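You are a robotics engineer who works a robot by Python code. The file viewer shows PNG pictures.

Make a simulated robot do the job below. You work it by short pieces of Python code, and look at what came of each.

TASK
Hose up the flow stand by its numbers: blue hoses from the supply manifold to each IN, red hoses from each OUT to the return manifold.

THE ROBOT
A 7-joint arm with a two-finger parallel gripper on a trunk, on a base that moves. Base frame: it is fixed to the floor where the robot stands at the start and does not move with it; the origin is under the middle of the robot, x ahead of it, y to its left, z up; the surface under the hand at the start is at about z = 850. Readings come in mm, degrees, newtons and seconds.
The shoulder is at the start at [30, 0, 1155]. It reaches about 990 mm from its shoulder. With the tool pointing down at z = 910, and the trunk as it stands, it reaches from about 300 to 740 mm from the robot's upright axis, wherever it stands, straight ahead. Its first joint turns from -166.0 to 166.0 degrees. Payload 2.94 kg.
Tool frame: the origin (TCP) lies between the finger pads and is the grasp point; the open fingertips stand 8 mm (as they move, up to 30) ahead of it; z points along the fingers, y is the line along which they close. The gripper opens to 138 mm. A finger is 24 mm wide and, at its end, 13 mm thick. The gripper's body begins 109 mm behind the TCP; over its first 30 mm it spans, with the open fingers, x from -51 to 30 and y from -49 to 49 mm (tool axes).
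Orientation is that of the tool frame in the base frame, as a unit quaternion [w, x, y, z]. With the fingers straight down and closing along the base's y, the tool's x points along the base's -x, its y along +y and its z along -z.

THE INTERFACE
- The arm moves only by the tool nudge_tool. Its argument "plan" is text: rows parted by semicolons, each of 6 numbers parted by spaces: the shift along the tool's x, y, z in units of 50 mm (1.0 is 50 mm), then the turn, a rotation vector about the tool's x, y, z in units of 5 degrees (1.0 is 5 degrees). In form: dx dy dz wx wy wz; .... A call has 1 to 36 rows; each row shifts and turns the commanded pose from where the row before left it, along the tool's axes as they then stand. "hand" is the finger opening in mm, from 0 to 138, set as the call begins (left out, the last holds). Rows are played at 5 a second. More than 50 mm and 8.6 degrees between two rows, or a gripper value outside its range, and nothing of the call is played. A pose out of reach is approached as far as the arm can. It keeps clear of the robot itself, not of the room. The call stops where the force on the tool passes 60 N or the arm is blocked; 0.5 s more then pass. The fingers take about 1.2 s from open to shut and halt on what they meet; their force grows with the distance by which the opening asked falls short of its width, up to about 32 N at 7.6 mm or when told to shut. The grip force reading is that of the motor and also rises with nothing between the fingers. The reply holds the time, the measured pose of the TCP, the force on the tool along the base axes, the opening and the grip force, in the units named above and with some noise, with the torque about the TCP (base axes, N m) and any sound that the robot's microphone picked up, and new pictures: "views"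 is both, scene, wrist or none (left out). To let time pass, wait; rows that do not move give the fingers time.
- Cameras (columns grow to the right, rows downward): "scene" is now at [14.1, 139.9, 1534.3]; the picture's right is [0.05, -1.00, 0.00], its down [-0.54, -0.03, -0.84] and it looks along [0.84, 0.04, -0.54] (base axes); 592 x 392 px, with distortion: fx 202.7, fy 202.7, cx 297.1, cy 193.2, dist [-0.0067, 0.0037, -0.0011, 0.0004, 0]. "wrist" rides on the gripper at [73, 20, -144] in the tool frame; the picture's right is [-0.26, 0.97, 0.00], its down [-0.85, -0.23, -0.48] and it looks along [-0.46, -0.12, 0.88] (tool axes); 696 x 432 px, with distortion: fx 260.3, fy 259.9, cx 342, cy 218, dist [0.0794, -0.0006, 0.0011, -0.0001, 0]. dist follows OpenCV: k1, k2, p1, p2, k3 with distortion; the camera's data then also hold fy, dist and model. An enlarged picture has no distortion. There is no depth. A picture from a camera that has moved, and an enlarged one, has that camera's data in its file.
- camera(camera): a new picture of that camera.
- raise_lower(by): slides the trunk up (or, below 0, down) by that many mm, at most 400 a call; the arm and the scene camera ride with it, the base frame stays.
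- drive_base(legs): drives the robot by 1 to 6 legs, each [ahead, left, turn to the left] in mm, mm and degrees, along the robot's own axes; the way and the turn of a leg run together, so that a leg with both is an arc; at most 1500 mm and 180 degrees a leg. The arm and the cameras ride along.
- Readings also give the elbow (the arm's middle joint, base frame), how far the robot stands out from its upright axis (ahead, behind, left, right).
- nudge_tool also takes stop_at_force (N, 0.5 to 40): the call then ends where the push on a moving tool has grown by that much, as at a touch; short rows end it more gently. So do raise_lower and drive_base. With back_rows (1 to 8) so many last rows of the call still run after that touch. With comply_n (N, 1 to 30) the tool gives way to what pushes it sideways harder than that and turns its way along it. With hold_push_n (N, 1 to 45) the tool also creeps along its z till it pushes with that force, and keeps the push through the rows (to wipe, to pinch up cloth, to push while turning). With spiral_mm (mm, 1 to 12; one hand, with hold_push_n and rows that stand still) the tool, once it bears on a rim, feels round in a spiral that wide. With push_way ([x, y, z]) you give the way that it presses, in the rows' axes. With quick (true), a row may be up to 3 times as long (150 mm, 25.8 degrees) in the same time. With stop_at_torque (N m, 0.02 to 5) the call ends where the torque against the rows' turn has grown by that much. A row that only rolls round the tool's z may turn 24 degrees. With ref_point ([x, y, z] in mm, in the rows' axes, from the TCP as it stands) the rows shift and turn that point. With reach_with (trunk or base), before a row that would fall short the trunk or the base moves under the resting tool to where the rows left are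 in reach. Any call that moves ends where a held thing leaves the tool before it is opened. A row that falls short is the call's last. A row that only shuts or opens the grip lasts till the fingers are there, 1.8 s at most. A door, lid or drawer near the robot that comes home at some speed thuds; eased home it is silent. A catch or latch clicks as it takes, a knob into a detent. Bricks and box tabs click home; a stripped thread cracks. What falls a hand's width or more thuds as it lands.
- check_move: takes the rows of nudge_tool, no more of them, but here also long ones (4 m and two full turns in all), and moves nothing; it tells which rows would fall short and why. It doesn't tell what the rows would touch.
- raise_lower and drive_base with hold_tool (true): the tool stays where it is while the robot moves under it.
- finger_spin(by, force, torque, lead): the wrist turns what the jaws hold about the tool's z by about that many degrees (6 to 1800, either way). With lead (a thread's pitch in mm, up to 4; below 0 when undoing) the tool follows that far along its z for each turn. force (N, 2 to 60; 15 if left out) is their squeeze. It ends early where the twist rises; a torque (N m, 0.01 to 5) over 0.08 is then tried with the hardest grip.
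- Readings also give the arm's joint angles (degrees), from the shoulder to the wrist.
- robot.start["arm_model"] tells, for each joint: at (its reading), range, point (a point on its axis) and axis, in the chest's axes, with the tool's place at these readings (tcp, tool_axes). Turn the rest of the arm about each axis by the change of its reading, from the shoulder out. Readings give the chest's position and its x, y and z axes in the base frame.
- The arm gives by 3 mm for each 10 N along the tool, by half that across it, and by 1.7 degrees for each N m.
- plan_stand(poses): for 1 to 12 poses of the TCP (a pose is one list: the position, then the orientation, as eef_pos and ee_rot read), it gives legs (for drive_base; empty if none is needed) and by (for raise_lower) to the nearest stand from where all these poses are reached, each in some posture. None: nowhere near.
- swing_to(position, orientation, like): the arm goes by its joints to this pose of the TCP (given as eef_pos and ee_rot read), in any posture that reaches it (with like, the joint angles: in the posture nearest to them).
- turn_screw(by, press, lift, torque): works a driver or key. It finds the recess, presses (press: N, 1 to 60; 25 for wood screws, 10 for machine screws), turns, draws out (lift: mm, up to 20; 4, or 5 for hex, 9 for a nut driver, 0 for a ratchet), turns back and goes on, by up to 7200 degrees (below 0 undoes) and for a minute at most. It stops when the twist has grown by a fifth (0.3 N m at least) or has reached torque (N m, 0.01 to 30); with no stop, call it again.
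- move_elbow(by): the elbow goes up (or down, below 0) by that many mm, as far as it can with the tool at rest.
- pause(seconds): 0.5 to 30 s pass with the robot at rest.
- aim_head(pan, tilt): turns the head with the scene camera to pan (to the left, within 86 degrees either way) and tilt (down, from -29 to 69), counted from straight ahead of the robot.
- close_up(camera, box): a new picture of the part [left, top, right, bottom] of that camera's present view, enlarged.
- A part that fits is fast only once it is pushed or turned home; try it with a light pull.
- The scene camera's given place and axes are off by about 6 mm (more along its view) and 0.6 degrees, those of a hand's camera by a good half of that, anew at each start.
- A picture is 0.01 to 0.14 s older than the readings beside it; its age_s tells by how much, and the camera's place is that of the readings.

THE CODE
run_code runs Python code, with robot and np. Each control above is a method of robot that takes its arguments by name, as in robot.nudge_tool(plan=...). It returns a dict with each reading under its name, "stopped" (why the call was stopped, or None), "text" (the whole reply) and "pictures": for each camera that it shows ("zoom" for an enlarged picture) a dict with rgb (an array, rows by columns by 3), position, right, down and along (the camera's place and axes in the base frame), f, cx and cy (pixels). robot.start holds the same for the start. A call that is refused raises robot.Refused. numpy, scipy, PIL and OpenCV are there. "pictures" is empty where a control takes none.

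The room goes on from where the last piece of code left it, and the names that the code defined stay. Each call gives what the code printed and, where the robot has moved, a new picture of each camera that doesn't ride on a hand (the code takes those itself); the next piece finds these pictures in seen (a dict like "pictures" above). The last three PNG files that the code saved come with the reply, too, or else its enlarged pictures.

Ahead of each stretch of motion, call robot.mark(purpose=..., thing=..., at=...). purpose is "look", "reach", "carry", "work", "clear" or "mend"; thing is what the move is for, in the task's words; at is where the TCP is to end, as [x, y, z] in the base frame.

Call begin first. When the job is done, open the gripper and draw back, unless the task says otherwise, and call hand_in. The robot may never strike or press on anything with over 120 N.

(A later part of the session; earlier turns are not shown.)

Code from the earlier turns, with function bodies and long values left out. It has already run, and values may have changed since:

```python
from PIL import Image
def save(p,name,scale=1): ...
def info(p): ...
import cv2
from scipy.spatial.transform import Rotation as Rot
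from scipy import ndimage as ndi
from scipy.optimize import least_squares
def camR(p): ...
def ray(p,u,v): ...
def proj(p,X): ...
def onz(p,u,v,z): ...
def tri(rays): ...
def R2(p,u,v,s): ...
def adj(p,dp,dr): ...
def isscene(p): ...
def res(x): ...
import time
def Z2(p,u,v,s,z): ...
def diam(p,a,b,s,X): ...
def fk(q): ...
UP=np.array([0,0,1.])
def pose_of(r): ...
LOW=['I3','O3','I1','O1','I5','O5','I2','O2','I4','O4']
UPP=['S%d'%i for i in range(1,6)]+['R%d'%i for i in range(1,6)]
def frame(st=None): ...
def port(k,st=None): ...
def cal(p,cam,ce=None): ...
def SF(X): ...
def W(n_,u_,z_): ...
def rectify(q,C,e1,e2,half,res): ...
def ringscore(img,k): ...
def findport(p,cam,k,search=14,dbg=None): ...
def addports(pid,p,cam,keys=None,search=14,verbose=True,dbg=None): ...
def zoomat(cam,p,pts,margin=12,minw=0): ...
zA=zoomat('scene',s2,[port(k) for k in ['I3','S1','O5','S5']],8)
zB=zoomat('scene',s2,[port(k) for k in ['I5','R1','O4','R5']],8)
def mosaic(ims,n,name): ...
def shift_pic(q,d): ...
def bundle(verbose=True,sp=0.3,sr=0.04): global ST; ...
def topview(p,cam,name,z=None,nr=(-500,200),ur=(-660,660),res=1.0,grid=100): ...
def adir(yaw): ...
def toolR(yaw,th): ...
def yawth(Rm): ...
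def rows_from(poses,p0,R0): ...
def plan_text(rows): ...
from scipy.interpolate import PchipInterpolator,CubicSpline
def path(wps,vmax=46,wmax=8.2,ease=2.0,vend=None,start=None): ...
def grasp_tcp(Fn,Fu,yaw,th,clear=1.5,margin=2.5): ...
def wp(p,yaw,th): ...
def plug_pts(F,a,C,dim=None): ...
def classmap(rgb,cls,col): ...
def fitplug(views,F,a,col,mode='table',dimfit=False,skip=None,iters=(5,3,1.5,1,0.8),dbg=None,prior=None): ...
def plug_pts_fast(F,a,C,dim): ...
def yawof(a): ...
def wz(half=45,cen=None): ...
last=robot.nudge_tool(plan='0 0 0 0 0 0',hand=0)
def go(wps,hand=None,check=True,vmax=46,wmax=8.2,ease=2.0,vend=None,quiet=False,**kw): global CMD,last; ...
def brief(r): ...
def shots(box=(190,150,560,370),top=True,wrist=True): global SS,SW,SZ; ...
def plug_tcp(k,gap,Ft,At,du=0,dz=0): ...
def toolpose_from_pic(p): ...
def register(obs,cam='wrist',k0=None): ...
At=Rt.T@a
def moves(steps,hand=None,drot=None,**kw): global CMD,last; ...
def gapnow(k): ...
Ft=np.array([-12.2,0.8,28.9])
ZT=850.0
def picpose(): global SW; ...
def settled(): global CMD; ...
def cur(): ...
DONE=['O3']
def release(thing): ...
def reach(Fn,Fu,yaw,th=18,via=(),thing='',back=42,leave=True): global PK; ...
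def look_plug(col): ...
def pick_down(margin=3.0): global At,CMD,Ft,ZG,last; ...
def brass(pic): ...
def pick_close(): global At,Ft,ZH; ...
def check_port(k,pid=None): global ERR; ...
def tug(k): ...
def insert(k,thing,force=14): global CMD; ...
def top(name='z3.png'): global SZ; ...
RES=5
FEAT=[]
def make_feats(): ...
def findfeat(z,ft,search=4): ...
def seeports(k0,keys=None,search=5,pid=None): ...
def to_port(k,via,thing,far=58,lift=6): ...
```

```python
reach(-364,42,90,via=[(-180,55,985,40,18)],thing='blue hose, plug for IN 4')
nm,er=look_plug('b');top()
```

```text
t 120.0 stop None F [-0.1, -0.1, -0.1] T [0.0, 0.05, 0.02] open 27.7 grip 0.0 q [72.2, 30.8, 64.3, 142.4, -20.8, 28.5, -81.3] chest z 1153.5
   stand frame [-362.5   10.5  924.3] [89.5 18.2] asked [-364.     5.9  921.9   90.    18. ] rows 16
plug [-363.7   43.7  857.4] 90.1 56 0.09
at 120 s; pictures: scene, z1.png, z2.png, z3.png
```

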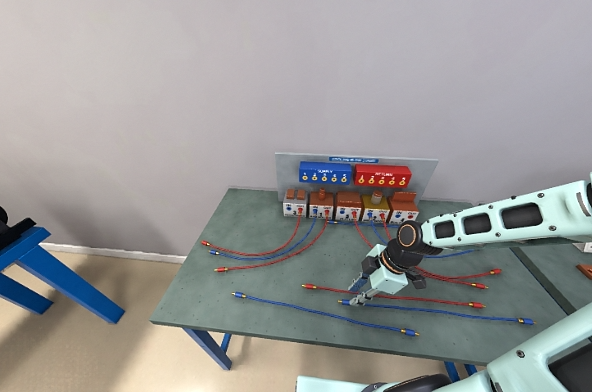

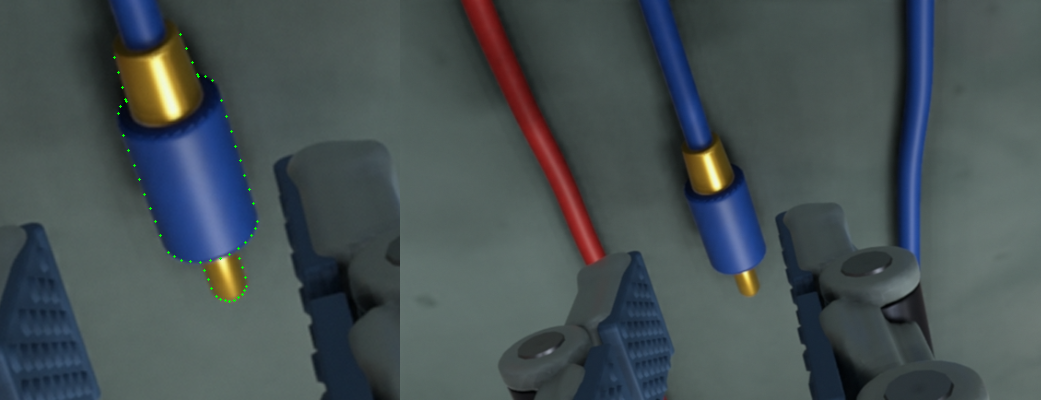

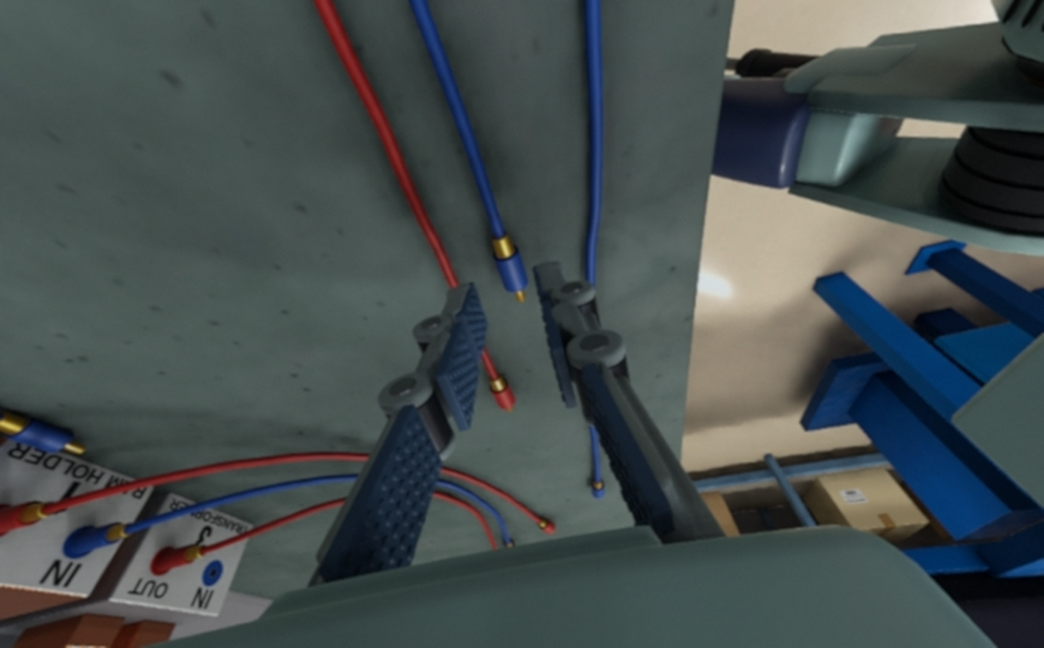

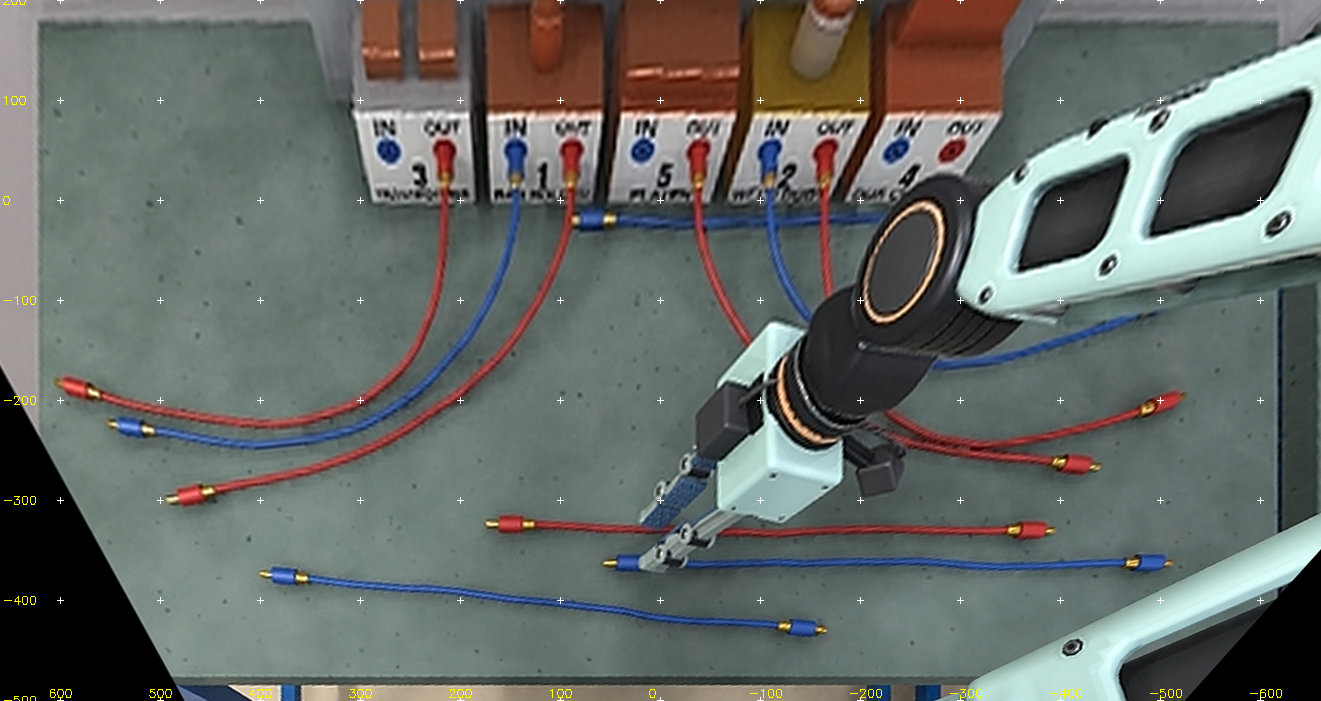

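```python
assert pick_down(3.0) and pick_close()
to_port('I4',[(-358,10,925,87,18),(-270,-50,1020,62,18),(-150,-160,985,20,18)],'blue hose to IN 4')
check_port('I4');top()
```

```text
t 123.2 stop stopped in row 13: the force on the tool changed by as much as was asked; the commanded pose now lies on the row's line, as far along as the tool got F [0.4, 0.7, 0.9] T [-0.02, 0.0, -0.01] open 27.7 grip 0.2 q [60.1, 34.8, 51.6, 143.2, -27.3, 20.1, -76.2] chest z 1153.4
axis z 856.7 Ft [-15.7   0.4  31.6] [-0.951, 0.007, 0.309] margin 4.1 56 0.09
t 124.0 stop None F [0.3, -0.1, 0.1] T [-0.04, -0.07, 0.02] open 14.9 grip 31.5 q [60.1, 34.8, 51.6, 143.2, -27.3, 20.1, -76.2] chest z 1153.5
   >> mean force: [0.07, 0.11, -0.1]
   F(n,u,z) [ 0.2 -0.2  0.1]
brass [[4690.   348.4  188.3  132.   233. ]
 [ 995.   414.   364.9  346.   383. ]] [[4897.   350.7  188.1  131.   232. ]
 [ 620.   410.7  367.   351.   382. ]]
t 127.7 stop None F [0.3, 0.3, -1.1] T [0.0, -0.01, -0.01] open 14.9 grip 31.9 q [37.3, 45.8, 22.4, 88.3, -16.9, 32.8, -10.0] chest z 1153.5
   stand frame [ -48.  -212.9  924.8] [-0.5 17.6] asked [ -47.  -210.5  926.7    0.    18. ] rows 17
ports [] labels 6 offset [-0.98, -0.41, 0.52] sd 0.34 median res 0.16
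ferrule then [4897.   350.7  188.1  131.   232. ] now [4767.   350.2  189.6  132.   232. ]
tip rel port [-8.21, -2.33, -1.15] plug yaw -0.5 pitch -0.4
at 128 s; pictures: scene, z1.png, z2.png, z3.png
```

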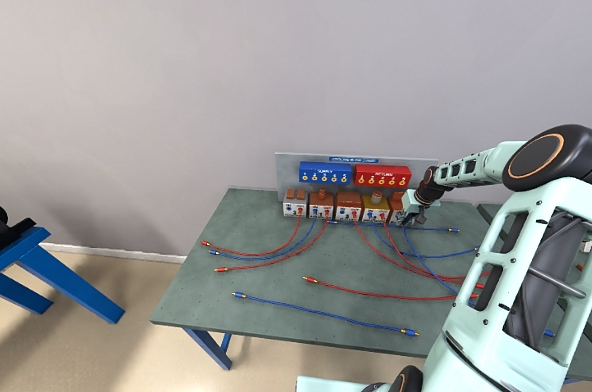

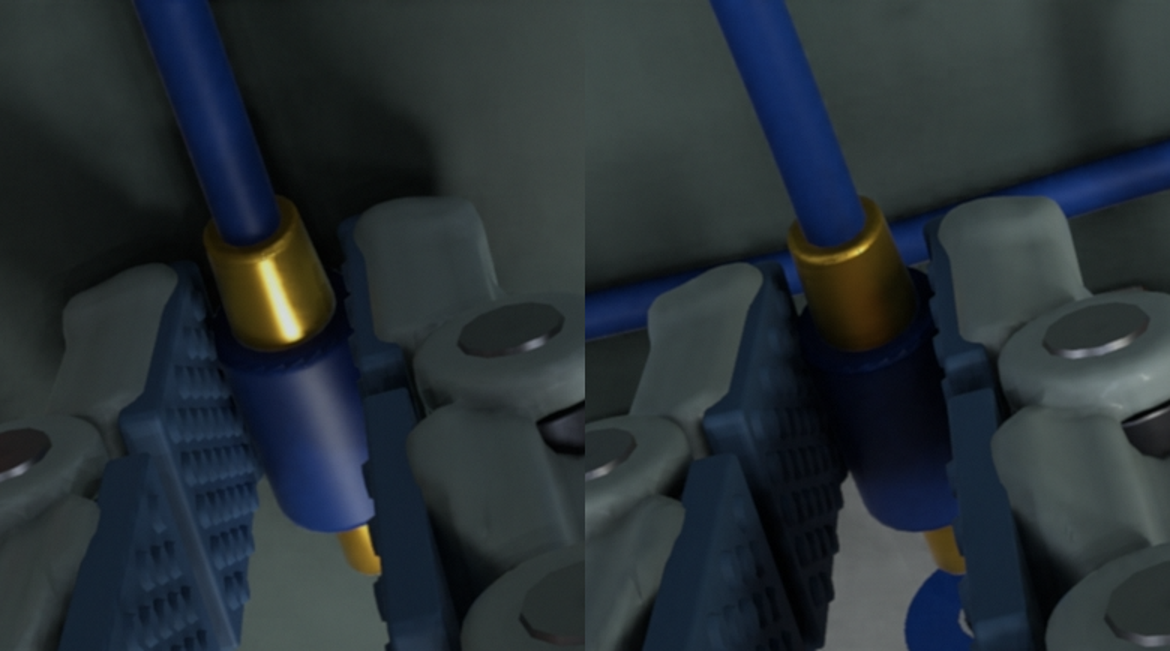

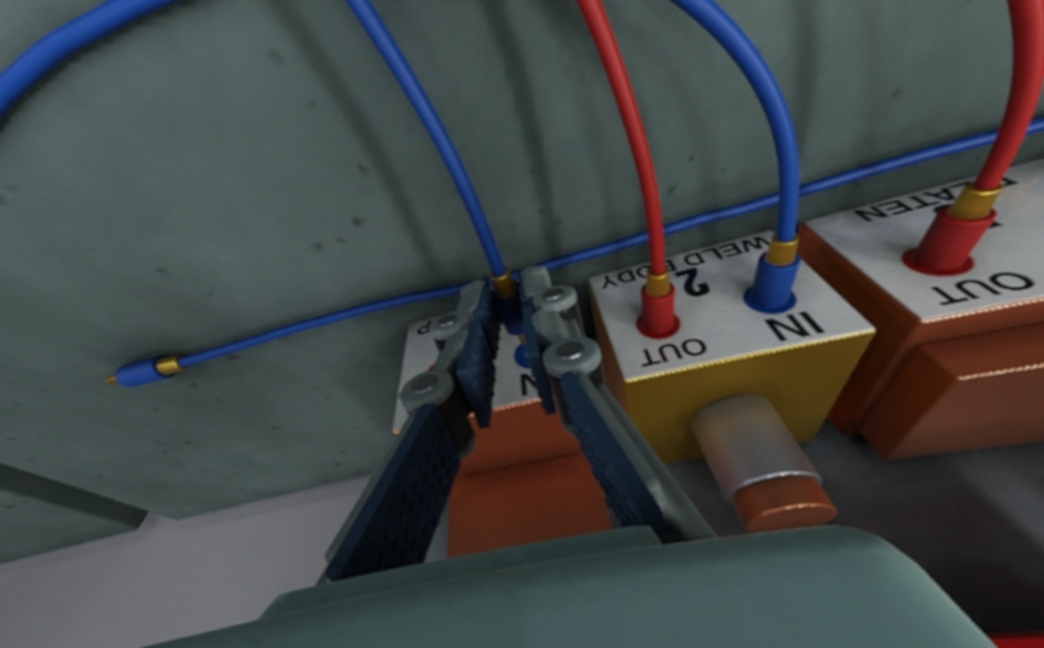

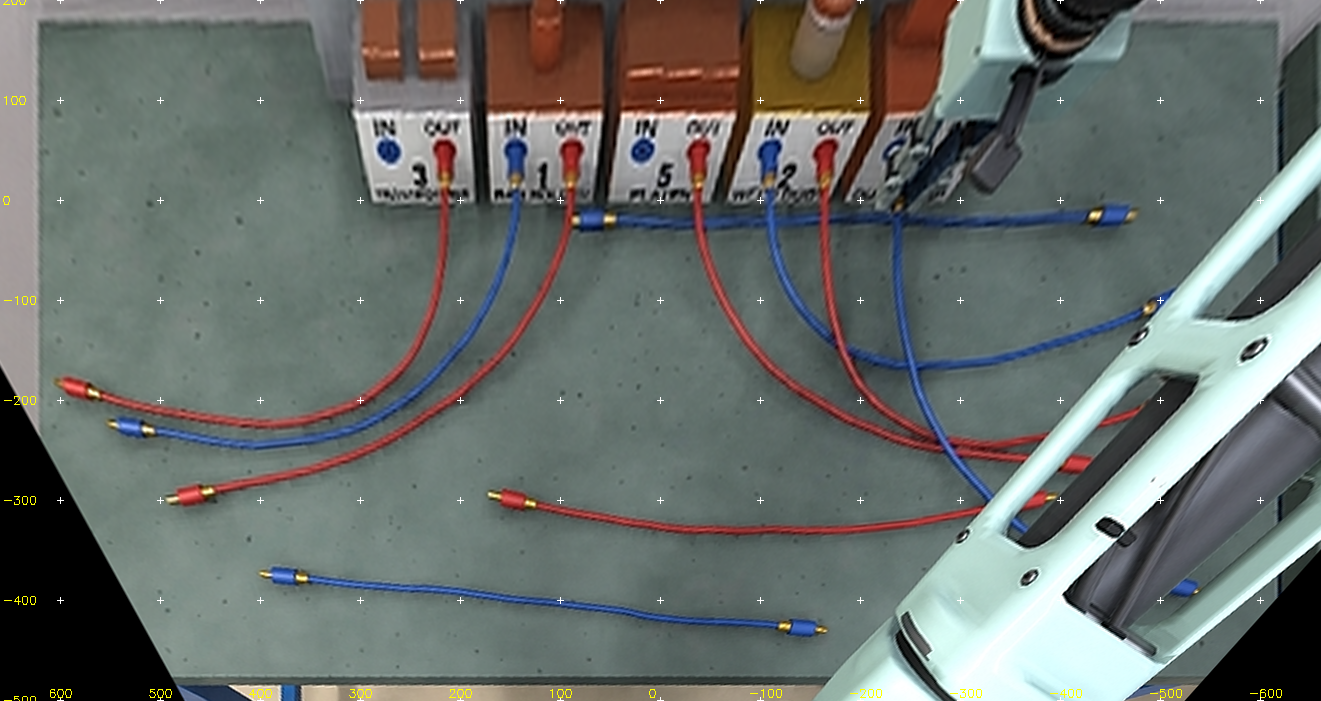

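```python
assert insert('I4','blue hose plug into IN 4') and tug('I4')
release('blue hose plug in IN 4')
reach(-375,385,84,via=[(-110,-130,990,12,18),(-260,170,1000,55,18)],thing='blue hose, plug for IN 5')
nm,er=look_plug('b');top()
```

```text
t 131.0 stop stopped in row 12: the force on the tool changed by as much as was asked; the commanded pose now lies on the row's line, as far along as the tool got F [-3.0, -1.2, 1.2] T [-0.04, 0.01, 0.01] open 14.9 grip 31.9 q [35.0, 48.6, 21.9, 82.1, -16.8, 36.6, -9.7] chest z 1153.5
   >> heard: snap
   F(n,u,z) [-3.2 -0.1  1.2]
ports ['O4'] labels 5 offset [-0.47, -1.07, -0.47] sd 0.15 median res 0.12
sleeve front rel port [-0.53, -0.08, -0.34]
ports ['O4'] labels 5 offset [-0.46, -1.07, -0.48] sd 0.15 median res 0.12
t 132.1 stop None F [1.3, 0.9, -2.9] T [-0.04, 0.07, -0.02] open 14.9 grip 31.8 q [35.3, 48.3, 22.0, 82.8, -16.7, 35.9, -9.8] chest z 1153.4
   >> mean force: [1.54, 0.27, -2.57]
   F(n,u,z) [ 1.5  0.4 -2.9]
ports ['O4'] labels 5 offset [-0.45, -0.15, -0.97] sd 0.15 median res 0.12
pull 1.5 N, plug moved 0.03 mm
t 132.9 stop None F [-0.1, 0.0, -0.9] T [-0.04, 0.02, -0.04] open 27.7 grip 0.1 q [35.6, 48.0, 22.2, 83.6, -16.6, 35.0, -9.8] chest z 1153.5
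   >> mean force: [0.82, 0.27, -0.82]
   F(n,u,z) [-0.1  0.  -0.9]
t 137.2 stop None F [-0.1, -0.4, -0.3] T [0.02, 0.01, -0.01] open 27.7 grip 0.0 q [-10.1, 29.9, 41.1, 126.4, -25.7, 17.7, -14.9] chest z 1153.8
   stand frame [-374.   354.6  925.9] [83.7 18. ] asked [-378.8  349.1  921.9   84.    18. ] rows 19
plug [-376.4  386.7  857.4] 84.9 56 0.09
at 137 s; pictures: scene, z1.png, z2.png, z3.png
```

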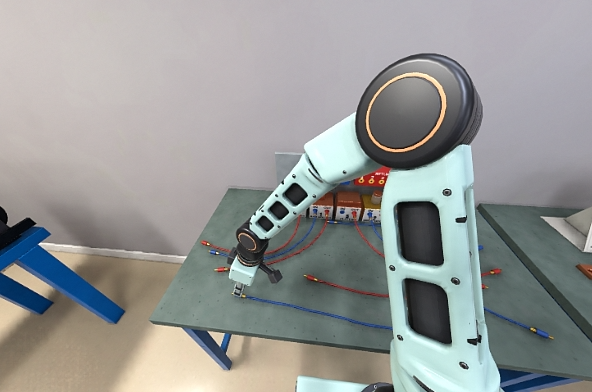

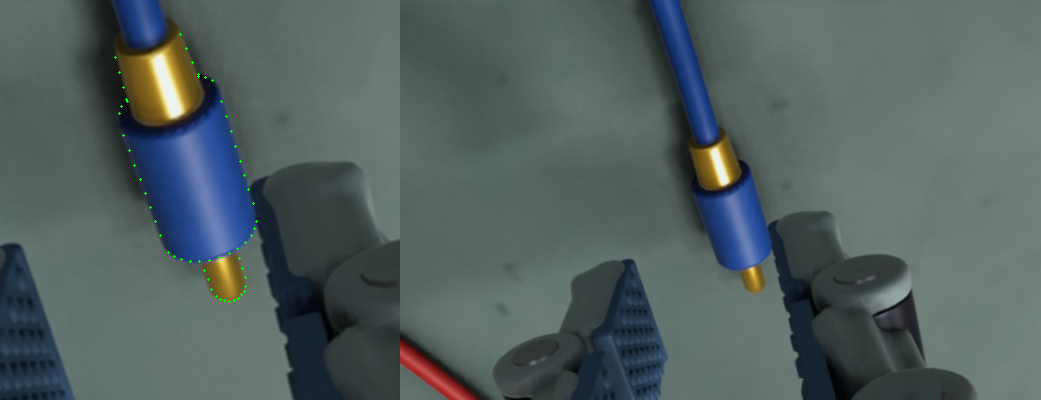

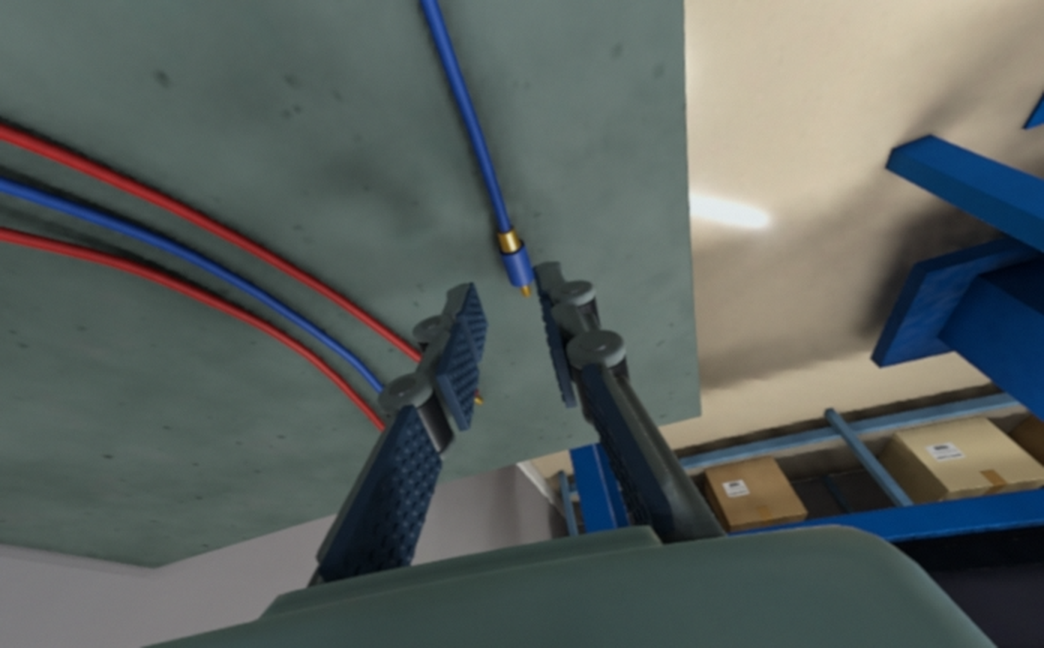

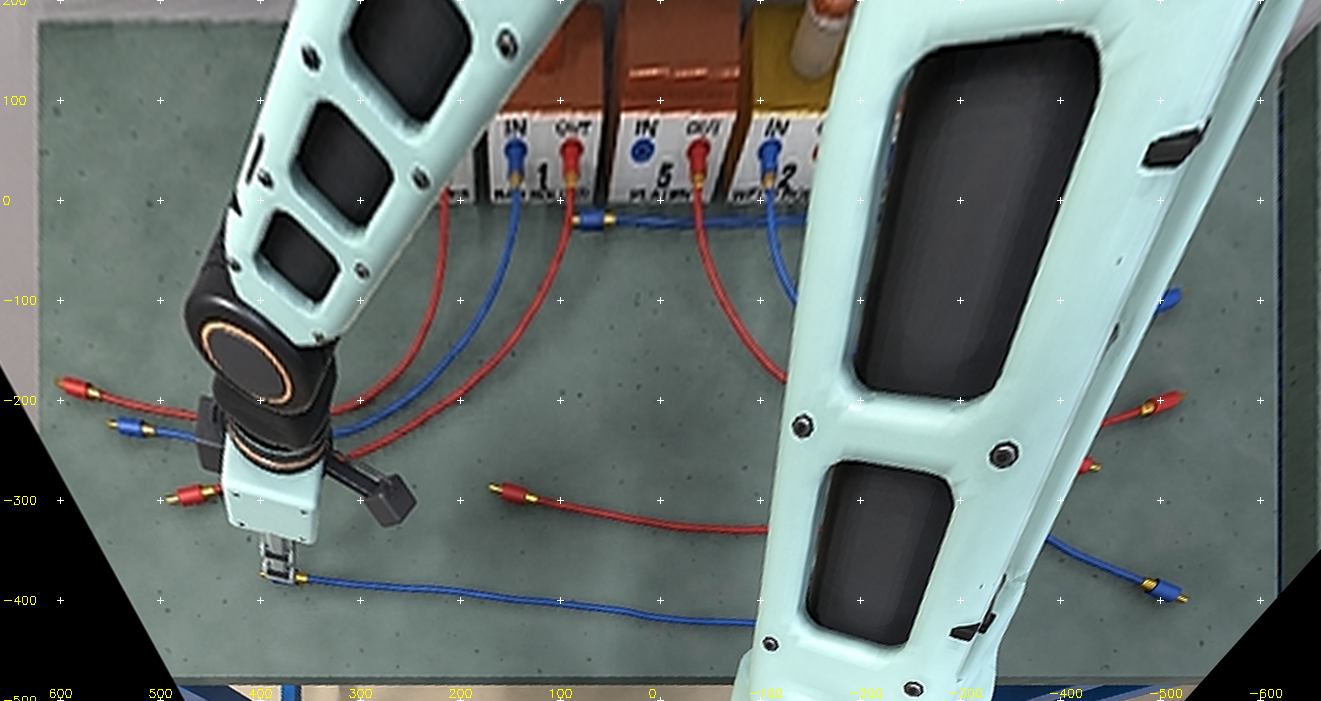

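```python
def tug(k):
    d,(pt,Rt)=seeports(k);e0=SF(pt+Rt@Ft-d)-SF(port(k));o,n,u=frame();f0=np.array(last['contact_force'])@n
    L=float(np.clip((4.5-f0)*0.52,2.5,5))
    r=moves([(-L/3,0,0)]*3+[(0,0,0)]*2)
    d,(pt,Rt)=seeports(k);e1=SF(pt+Rt@Ft-d)-SF(port(k));f=np.array(r['mean force'])@n
    print('pull %.1f N, plug moved %.2f mm'%(f,e1[0]-e0[0]));ok=f>1.5 and abs(e1[0]-e0[0])<0.7
    if ok and k not in DONE: DONE.append(k)
    return ok
assert pick_down(3.0) and pick_close()
to_port('I5',[(-368,358,925,82,18),(-220,275,1015,56,18),(-120,110,990,20,18)],'blue hose to IN 5')
check_port('I5');top()
```

```text
t 140.1 stop stopped in row 12: the force on the tool changed by as much as was asked; the commanded pose now lies on the row's line, as far along as the tool got F [0.2, 0.5, 0.0] T [0.01, 0.02, 0.03] open 27.7 grip 0.0 q [-18.9, 34.7, 32.2, 125.9, -29.8, 11.5, -11.6] chest z 1153.7
axis z 857.7 Ft [-14.7  -0.6  31.2] [-0.951, -0.002, 0.309] margin 3.1 57 0.1
t 140.9 stop None F [-0.1, -0.2, -0.1] T [0.0, 0.01, 0.0] open 15.0 grip 32.2 q [-18.9, 34.7, 32.2, 125.9, -29.8, 11.5, -11.6] chest z 1153.7
   >> mean force: [-0.17, 0.16, -0.01]
   F(n,u,z) [-0.2 -0.2 -0.1]
brass [[4772.   342.8  184.1  128.   230. ]
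 [1011.   405.9  362.5  343.   380. ]] [[4930.   349.5  183.6  127.   228. ]
 [ 646.   408.9  363.3  347.   379. ]]
t 144.8 stop None F [0.5, -0.7, 0.4] T [-0.01, 0.02, 0.03] open 15.0 grip 31.7 q [4.6, 38.9, 10.1, 98.4, -16.0, 26.2, 16.1] chest z 1153.7
   stand frame [-48.5  23.4 924.5] [-0.4 17.8] asked [-46.   25.5 926.7   0.   18. ] rows 17
ports ['O4'] labels 11 offset [-0.94, -0.36, 0.57] sd 0.08 median res 0.08
ferrule then [4930.   349.5  183.6  127.   228. ] now [4629.   347.8  183.7  127.   227. ]
tip rel port [-9.67, -1.95, -1.43] plug yaw -0.4 pitch -0.2
at 146 s; pictures: scene, z1.png, z2.png, z3.png
```

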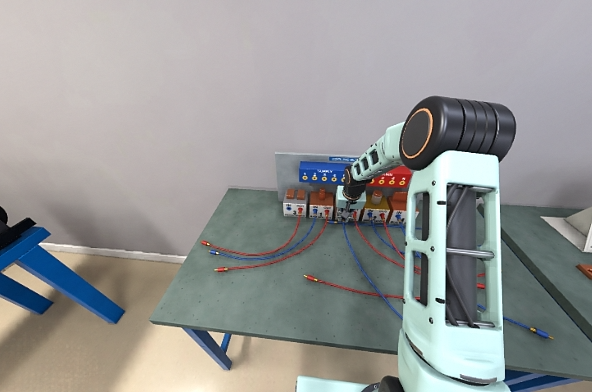

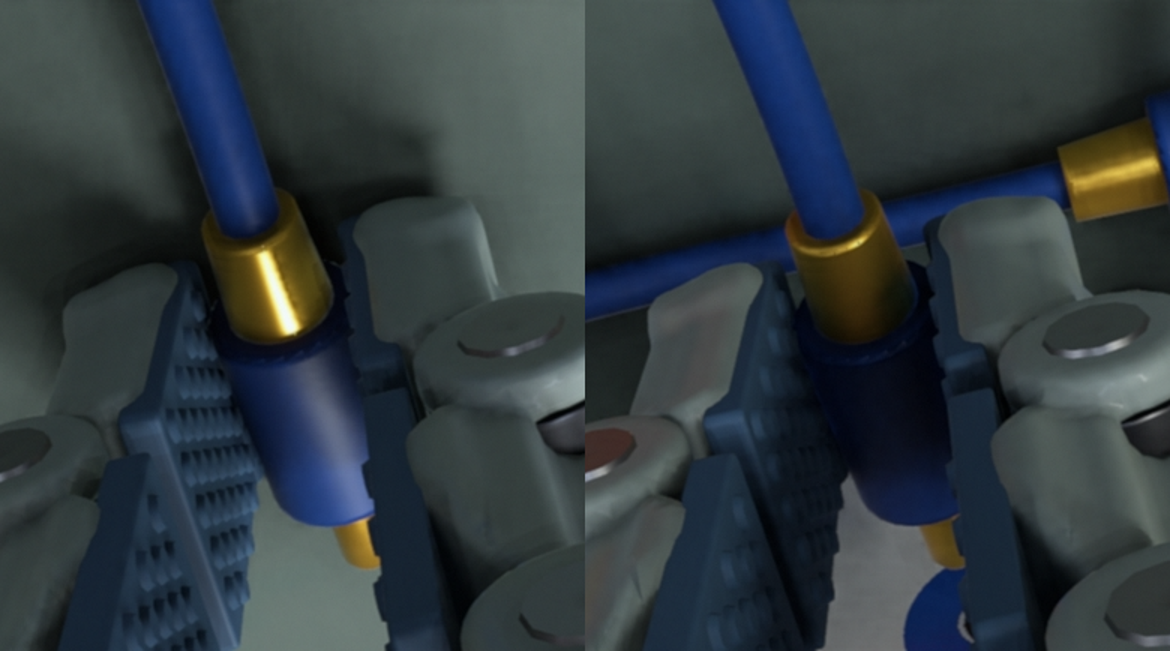

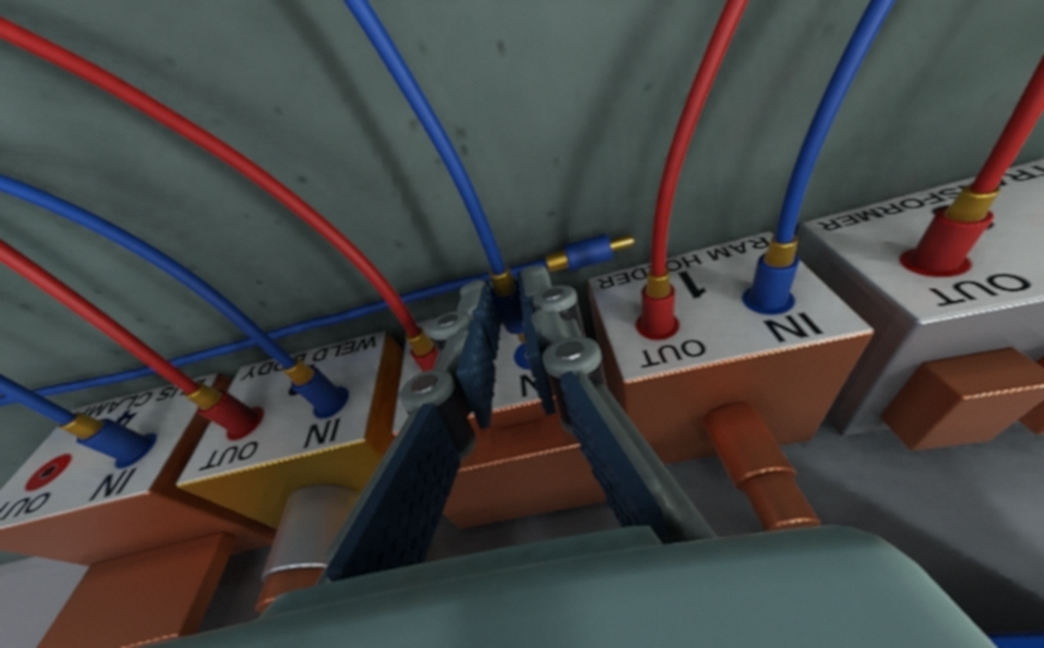

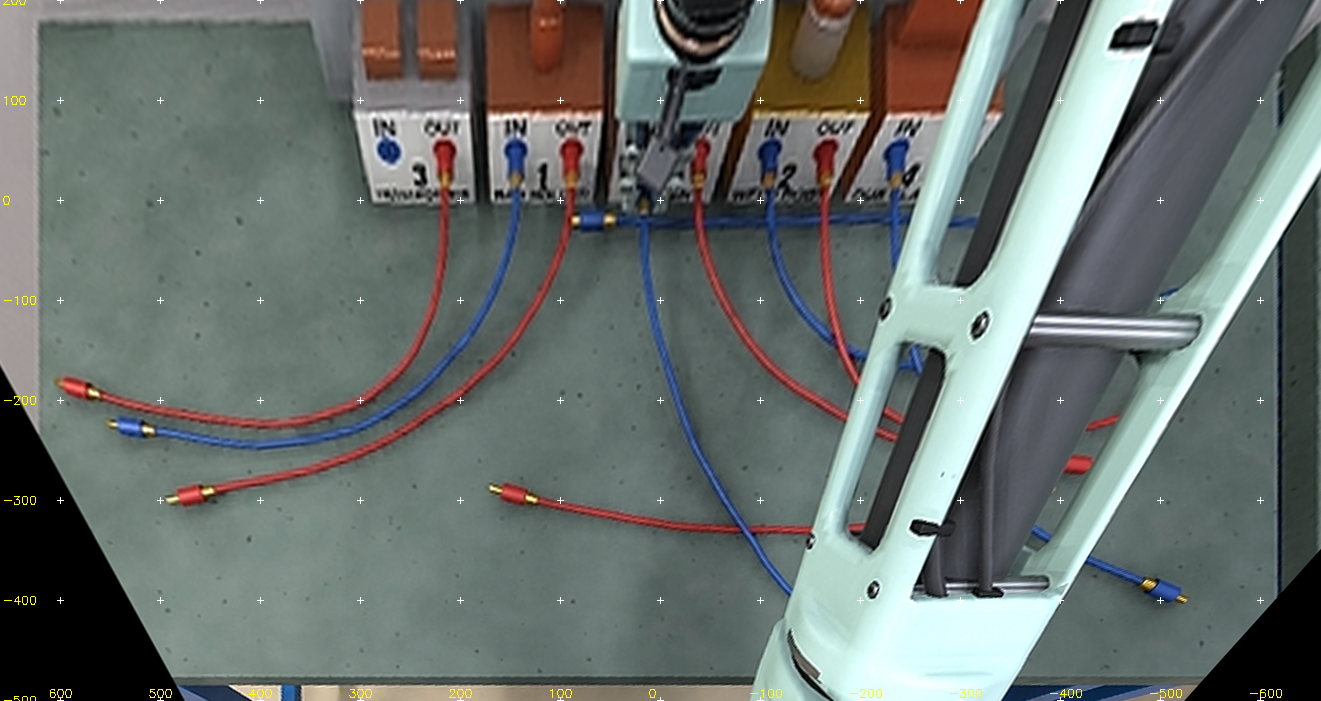

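```python
assert insert('I5','blue hose plug into IN 5') and tug('I5')
NS=12;HL=468.;SL=HL/NS;LG=90.
def rod_nodes(Rs,p0): return p0+np.vstack([np.zeros(3),np.cumsum(Rs.apply([1,0,0])*SL,axis=0)])
def rod_solve(Rs,p0,R0,pe=None,Re=None,gj=1.0,nfev=40):
    """stand axes (n,u,z over table). x of each link runs along the hose"""
    wt=np.array([np.sqrt(gj),1,1])
    def res(x):
        R=Rot.from_rotvec(x.reshape(-1,3))*Rs;P=rod_nodes(R,p0)
        A=Rot.concatenate([R0,R]);rel=(A[:-1].inv()*A[1:]).as_rotvec()*wt;rel[0]*=1.4;out=[rel.ravel()/np.sqrt(SL)]
        if Re is not None: out+=[(R[-1].inv()*Re).as_rotvec()*wt*1.4/np.sqrt(SL)]
        if pe is not None: out+=[(P[-1]-pe)*0.05]
        out+=[np.sqrt(2*SL/LG**3*(P[1:,2]+3000)),np.minimum(P[1:,2]-3,0)*0.02,np.maximum(P[1:,0]-np.where(P[1:,2]<130,-3,37),0)*0.02]
        return np.concatenate(out)
    s=least_squares(res,np.zeros(NS*3),max_nfev=nfev,ftol=1e-10,xtol=1e-7);R=Rot.from_rotvec(s.x.reshape(-1,3))*Rs
    return R,rod_nodes(R,p0)
Yaw=lambda y:Rot.from_euler('z',y,degrees=True)
def carry_sim(k,tail,wps,gj=1.0,nstep=5):
    """tail,wps: (n,u,z,yaw) of the sleeve front; yaw unwrapped from 180 at the port"""
    p0=SF(port(k))-[35,0,ZT];R0=Yaw(180);Rs=Yaw(np.interp(np.arange(NS),[0,8],[180,tail[3]])[:,None]);out=[]
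    K=np.array([tail]+list(wps),float);f=PchipInterpolator(np.arange(len(K)),K)
    for s in np.linspace(0,len(K)-1,(len(K)-1)*nstep+1):
        q=f(s);Re=Yaw(q[3]);Rs,P=rod_solve(Rs,p0,R0,q[:3]-Re.apply([35,0,0]),Re,gj);out.append((P,q))
    return out,Rs
def draw(curves,name):
    im=np.full((620,1300,3),255,np.uint8)
    def L(P,f,c,t): cv2.polylines(im,[np.array([f(p) for p in P],np.int32)],False,c,t,cv2.LINE_AA)
    tv=lambda p:(450-p[1]*0.7,50-p[0]*0.7);fv=lambda p:(450-p[1]*0.7,610-p[2]*0.7);sv=lambda p:(1250+p[0]*0.7,400-p[2]*0.7)
    L([(0,290,0),(0,-290,0)],tv,(0,0,0),1);L([(0,620,0),(0,-620,0)],fv,(0,0,0),1);L([(-480,0,0),(0,0,0),(0,0,75),(40,0,75),(40,0,240)],sv,(0,0,0),1)
    for P,c,t in curves:
        for f in(tv,fv,sv): L(P,f,c,t)
    Image.fromarray(im).save(name)
t0=time.time()
out,Rs=carry_sim('O3',(-184,597,7,76),[(-260,520,120,85),(-300,300,230,70),(-220,50,250,35),(-60,-100,205,5),(40,-115,194,0)],nstep=3)
print(time.time()-t0)
draw([(np.vstack([P,q[:3]]),(255-15*i,0,15*i),1) for i,(P,q) in enumerate(out)],'z2.png');print(out[-1][0].round())
```

```text
t 149.1 stop stopped in row 12: the force on the tool changed by as much as was asked; the commanded pose now lies on the row's line, as far along as the tool got F [-4.0, -1.8, 1.7] T [-0.03, 0.09, 0.04] open 15.0 grip 32.0 q [5.6, 42.2, 12.1, 91.9, -17.2, 30.6, 16.4] chest z 1153.5
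   >> heard: snap
   F(n,u,z) [-4.4 -0.4  1.7]
ports [] labels 8 offset [-1.43, 0.13, -0.32] sd 0.09 median res 0.13
sleeve front rel port [-0.82, -0.07, -0.26]
ports [] labels 8 offset [-1.43, 0.13, -0.32] sd 0.09 median res 0.13
t 150.2 stop None F [4.4, 1.9, 1.6] T [0.03, -0.12, 0.04] open 15.0 grip 31.6 q [4.9, 41.5, 11.2, 93.4, -17.8, 28.6, 17.2] chest z 1153.5
   >> mean force: [4.8, 2.82, 0.92]
   F(n,u,z) [4.8 0.3 1.6]
ports [] labels 9 offset [0.24, -0.08, -0.1] sd 0.09 median res 0.11
pull 5.5 N, plug moved -0.11 mm
2.8554458618164062
[[ -35.  210.   50.]
 [ -70.  193.   46.]
 [ -89.  160.   39.]
 [ -97.  122.   33.]
 [ -99.   83.   31.]
 [ -96.   44.   34.]
 [ -92.    7.   45.]
 [ -86.  -27.   63.]
 [ -78.  -56.   87.]
 [ -67.  -81.  116.]
 [ -52.  -99.  147.]
 [ -30. -110.  177.]
 [   5. -115.  194.]]
at 150 s; pictures: scene, z1.png, z2.png
```

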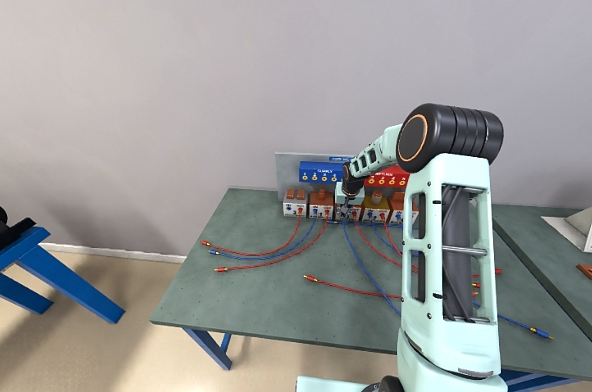

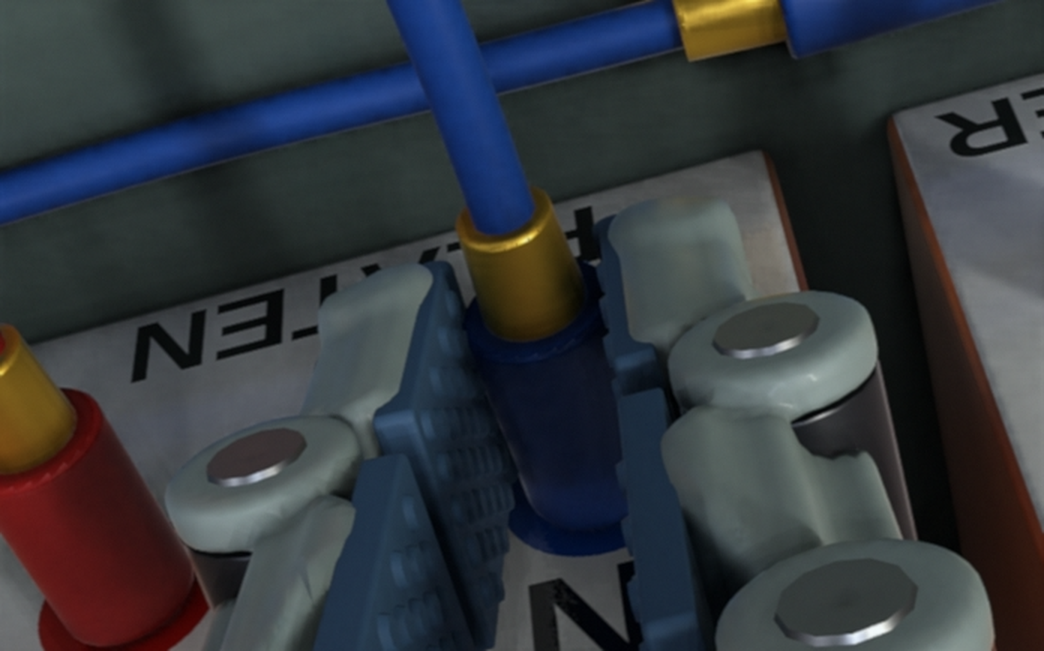

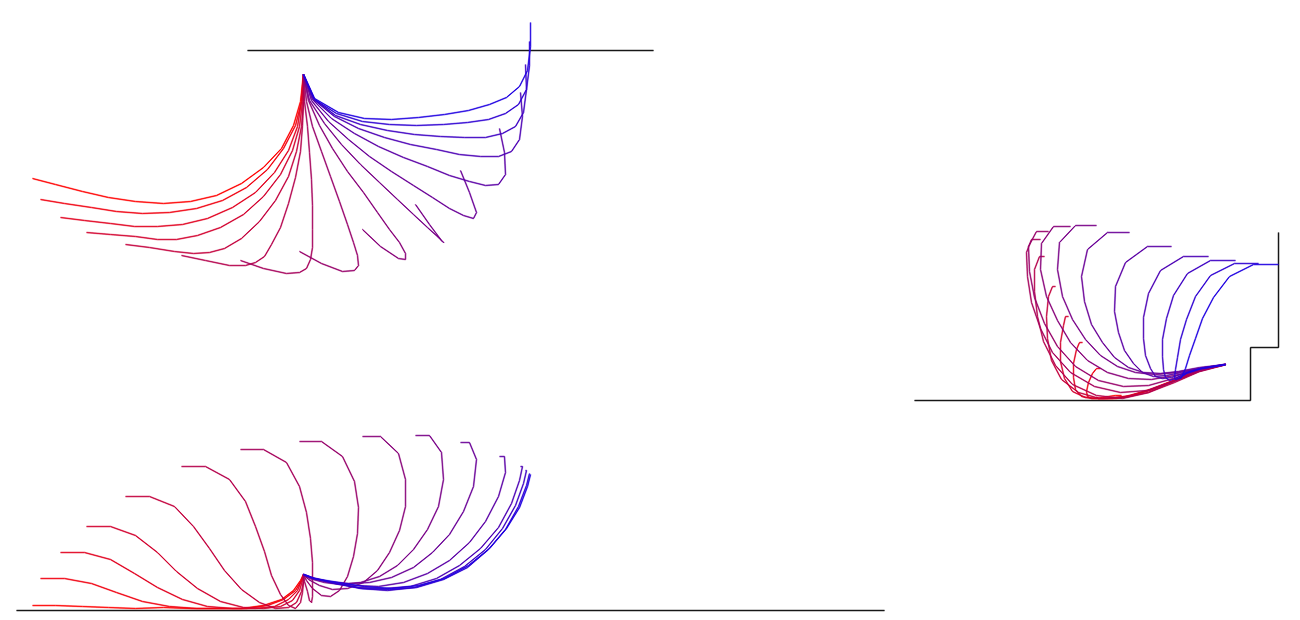

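```python
def report(out):
    for P,q in out[::2]:
        e=np.linalg.norm(P[-1]-(q[:3]-Yaw(q[3]).apply([35,0,0])))
        print(q.round(),'err %.2f'%e,'z at nodes',P[1:7,2].round(),'min n',P[:,0].min().round())
paths={
'O3':('R3',(-184,597,7,76),[(-195,560,130,76),(-205,400,330,62),(-170,180,380,32),(-100,-20,295,8),(-25,-112,205,0),(40,-115,194,0)]),
'I4':('S4',(-395,-518,7,240),[(-370,-500,130,245),(-270,-380,320,275),(-170,-180,380,325),(-100,0,295,352),(-25,72,205,360),(40,75,194,360)]),
'I2':('S2',(-92,-520,7,292),[(-200,-500,80,280),(-330,-300,150,280),(-260,-100,300,315),(-130,80,300,350),(-25,152,205,360),(40,155,194,360)]),
'O2':('R2',(-197,-520,7,285),[(-240,-500,100,280),(-300,-320,220,290),(-220,-150,300,335),(-25,-78,205,360),(40,-75,194,360)]),
'O5':('R5',(-266,-428,7,265),[(-270,-410,110,268),(-230,-310,230,305),(-130,-220,250,345),(-25,-195,205,360),(40,-195,194,360)]),
'O1':('R1',(-298,480,7,100),[(-290,450,130,95),(-240,280,320,65),(-160,60,330,20),(-25,-32,205,0),(40,-35,194,0)]),
'I1':('S1',(-225,538,7,78),[(-230,510,130,76),(-200,370,260,45),(-120,230,250,12),(-25,195,205,0),(40,195,194,0)]),
'I5':('S5',(-435,-175,7,245),[(-400,-170,130,255),(-280,-110,270,300),(-140,0,270,345),(-25,33,205,360),(40,35,194,360)]),
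}
fin=[]
for k,(k2,tl,wps) in paths.items():
    out,Rs=carry_sim(k,tl,wps,nstep=2);print(k);report(out);P,q=out[-1]
    fin.append((np.vstack([P[0]+[35,0,0],P,q[:3]]),(200,0,0) if k[0]=='O' else (0,0,200),2))
draw(fin,'z1.png')
```

```text
O3
[-184.  597.    7.   76.] err 0.05 z at nodes [42. 28. 14.  6.  3.  3.] min n -219.0
[-195.  560.  130.   76.] err 0.12 z at nodes [41. 26. 12.  4.  3.  6.] min n -222.0
[-205.  400.  330.   62.] err 0.20 z at nodes [ 46.  44.  51.  68.  94. 127.] min n -239.0
[-170.  180.  380.   32.] err 0.22 z at nodes [ 52.  60.  78. 103. 133. 167.] min n -233.0
[-100.  -20.  295.    8.] err 0.20 z at nodes [ 48.  48.  53.  63.  80. 104.] min n -188.0
[ -25. -112.  205.    0.] err 0.18 z at nodes [46. 39. 34. 32. 37. 48.] min n -128.0
[  40. -115.  194.    0.] err 0.18 z at nodes [46. 39. 33. 31. 34. 45.] min n -99.0
I4
[-395. -518.    7.  240.] err 0.05 z at nodes [42. 28. 15.  6.  3.  3.] min n -377.0
[-370. -500.  130.  245.] err 0.16 z at nodes [41. 26. 13.  4.  3.  9.] min n -355.0
[-270. -380.  320.  275.] err 0.19 z at nodes [ 46.  43.  48.  63.  88. 120.] min n -273.0
[-170. -180.  380.  325.] err 0.22 z at nodes [ 51.  60.  78. 103. 133. 167.] min n -231.0
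[-100.    0.  295.  352.] err 0.19 z at nodes [ 47.  45.  48.  58.  76. 101.] min n -193.0
[-25.  72. 205. 360.] err 0.16 z at nodes [43. 32. 22. 17. 21. 35.] min n -140.0
[ 40.  75. 194. 360.] err 0.16 z at nodes [43. 31. 21. 16. 19. 32.] min n -107.0
I2
[ -92. -520.    7.  292.] err 0.06 z at nodes [42. 27. 14.  6.  3.  3.] min n -154.0
[-200. -500.   80.  280.] err 0.12 z at nodes [41. 27. 14.  6.  3.  3.] min n -210.0
[-330. -300.  150.  280.] err 0.12 z at nodes [41. 26. 12.  4.  3.  8.] min n -340.0
[-260. -100.  300.  315.] err 0.20 z at nodes [46. 43. 45. 55. 73. 99.] min n -305.0
[-130.   80.  300.  350.] err 0.19 z at nodes [ 46.  43.  45.  55.  74. 101.] min n -219.0
[-25. 152. 205. 360.] err 0.16 z at nodes [41. 26. 12.  6. 10. 27.] min n -150.0
[ 40. 155. 194. 360.] err 0.15 z at nodes [41. 25. 11.  4.  8. 25.] min n -116.0
O2
[-197. -520.    7.  285.] err 0.05 z at nodes [42. 28. 14.  6.  3.  3.] min n -232.0
[-240. -500.  100.  280.] err 0.11 z at nodes [42. 28. 14.  6.  3.  3.] min n -253.0
[-300. -320.  220.  290.] err 0.17 z at nodes [41. 27. 15. 11. 19. 38.] min n -319.0
[-220. -150.  300.  335.] err 0.19 z at nodes [45. 39. 39. 48. 67. 95.] min n -290.0
[-25. -78. 205. 360.] err 0.11 z at nodes [38. 19.  4.  3. 21. 57.] min n -222.0
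[ 40. -75. 194. 360.] err 0.12 z at nodes [37. 17.  3.  7. 37. 76.] min n -196.0
O5
[-266. -428.    7.  265.] err 0.06 z at nodes [42. 28. 15.  6.  3.  3.] min n -263.0
[-270. -410.  110.  268.] err 0.19 z at nodes [41. 27. 15.  7.  5.  9.] min n -269.0
[-230. -310.  230.  305.] err 0.19 z at nodes [43. 33. 27. 28. 39. 59.] min n -266.0
[-130. -220.  250.  345.] err 0.18 z at nodes [41. 26. 15. 15. 28. 54.] min n -223.0
[ -25. -195.  205.  360.] err 0.14 z at nodes [41. 25. 10.  3.  7. 26.] min n -176.0
[  40. -195.  194.  360.] err 0.14 z at nodes [41. 25. 10.  3.  6. 23.] min n -146.0
O1
[-298.  480.    7.  100.] err 0.06 z at nodes [42. 28. 15.  6.  3.  3.] min n -292.0
[-290.  450.  130.   95.] err 0.18 z at nodes [41. 27. 14.  7.  6. 12.] min n -287.0
[-240.  280.  320.   65.] err 0.20 z at nodes [ 47.  45.  51.  66.  90. 121.] min n -266.0
[-160.   60.  330.   20.] err 0.19 z at nodes [ 46.  43.  47.  63.  88. 121.] min n -246.0
[-25. -32. 205.   0.] err 0.12 z at nodes [39. 21.  6.  3. 14. 43.] min n -201.0
[ 40. -35. 194.   0.] err 0.12 z at nodes [38. 19.  4.  3. 19. 49.] min n -165.0
I1
[-225.  538.    7.   78.] err 0.05 z at nodes [42. 28. 15.  6.  3.  3.] min n -240.0
[-230.  510.  130.   76.] err 0.15 z at nodes [41. 26. 12.  4.  3.  8.] min n -243.0
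[-200.  370.  260.   45.] err 0.18 z at nodes [43. 32. 25. 29. 44. 69.] min n -255.0
[-120.  230.  250.   12.] err 0.17 z at nodes [39. 21.  5.  3. 19. 50.] min n -235.0
[-25. 195. 205.   0.] err 0.13 z at nodes [40. 24.  8.  3. 13. 40.] min n -205.0
[ 40. 195. 194.   0.] err 0.14 z at nodes [41. 24.  8.  3. 12. 36.] min n -161.0
I5
[-435. -175.    7.  245.] err 0.06 z at nodes [42. 28. 14.  6.  3.  3.] min n -420.0
[-400. -170.  130.  255.] err 0.12 z at nodes [42. 27. 13.  5.  3.  5.] min n -391.0
[-280. -110.  270.  300.] err 0.19 z at nodes [44. 35. 31. 36. 52. 77.] min n -310.0
[-140.    0.  270.  345.] err 0.17 z at nodes [40. 25. 14. 16. 36. 68.] min n -249.0
[-25.  33. 205. 360.] err 0.12 z at nodes [39. 21.  5.  3. 20. 54.] min n -219.0
[ 40.  35. 194. 360.] err 0.14 z at nodes [39. 20.  4.  3. 22. 53.] min n -161.0
at 150 s; pictures: z1.png
```

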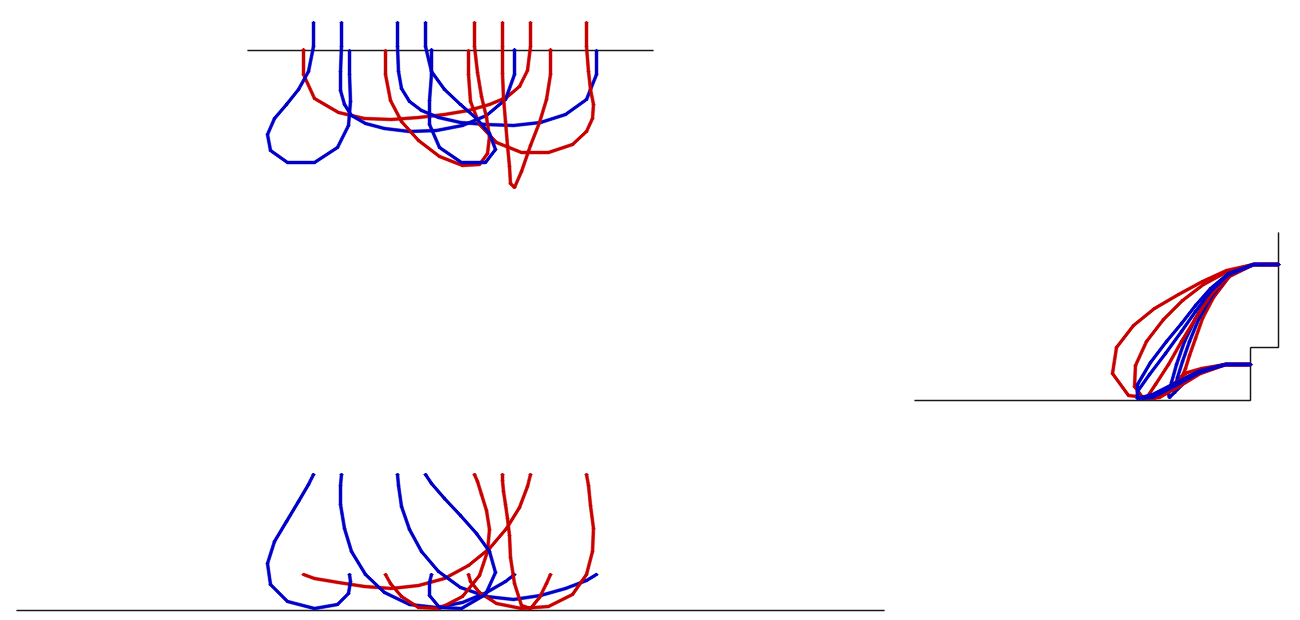

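```python
release('blue hose plug in IN 5')
reach(-182,595,75,via=[(-100,120,995,12,18),(-180,400,1005,55,18)],thing='free plug of the OUT 3 hose')
nm,er=look_plug('r');top()
```

```text
t 151.2 stop None F [0.2, -0.7, 0.0] T [0.01, 0.02, -0.01] open 27.3 grip 0.2 q [4.9, 41.6, 11.2, 93.3, -17.8, 28.6, 17.2] chest z 1153.5
   >> mean force: [0.5, 0.03, 0.49]
   F(n,u,z) [-0.  -0.7  0. ]
t 155.0 stop None F [-0.2, -1.2, 0.1] T [-0.02, -0.02, 0.02] open 27.3 grip 0.0 q [-32.2, 63.3, 34.1, 57.9, -27.8, 50.1, -14.1] chest z 1153.4
   stand frame [-186.9  562.   922.8] [74.6 17.7] asked [-191.3  560.2  921.9   75.    18. ] rows 17
plug [-187.7  589.6  857.4] 73.8 53 0.11
at 155 s; pictures: scene, z1.png, z2.png, z3.png
```

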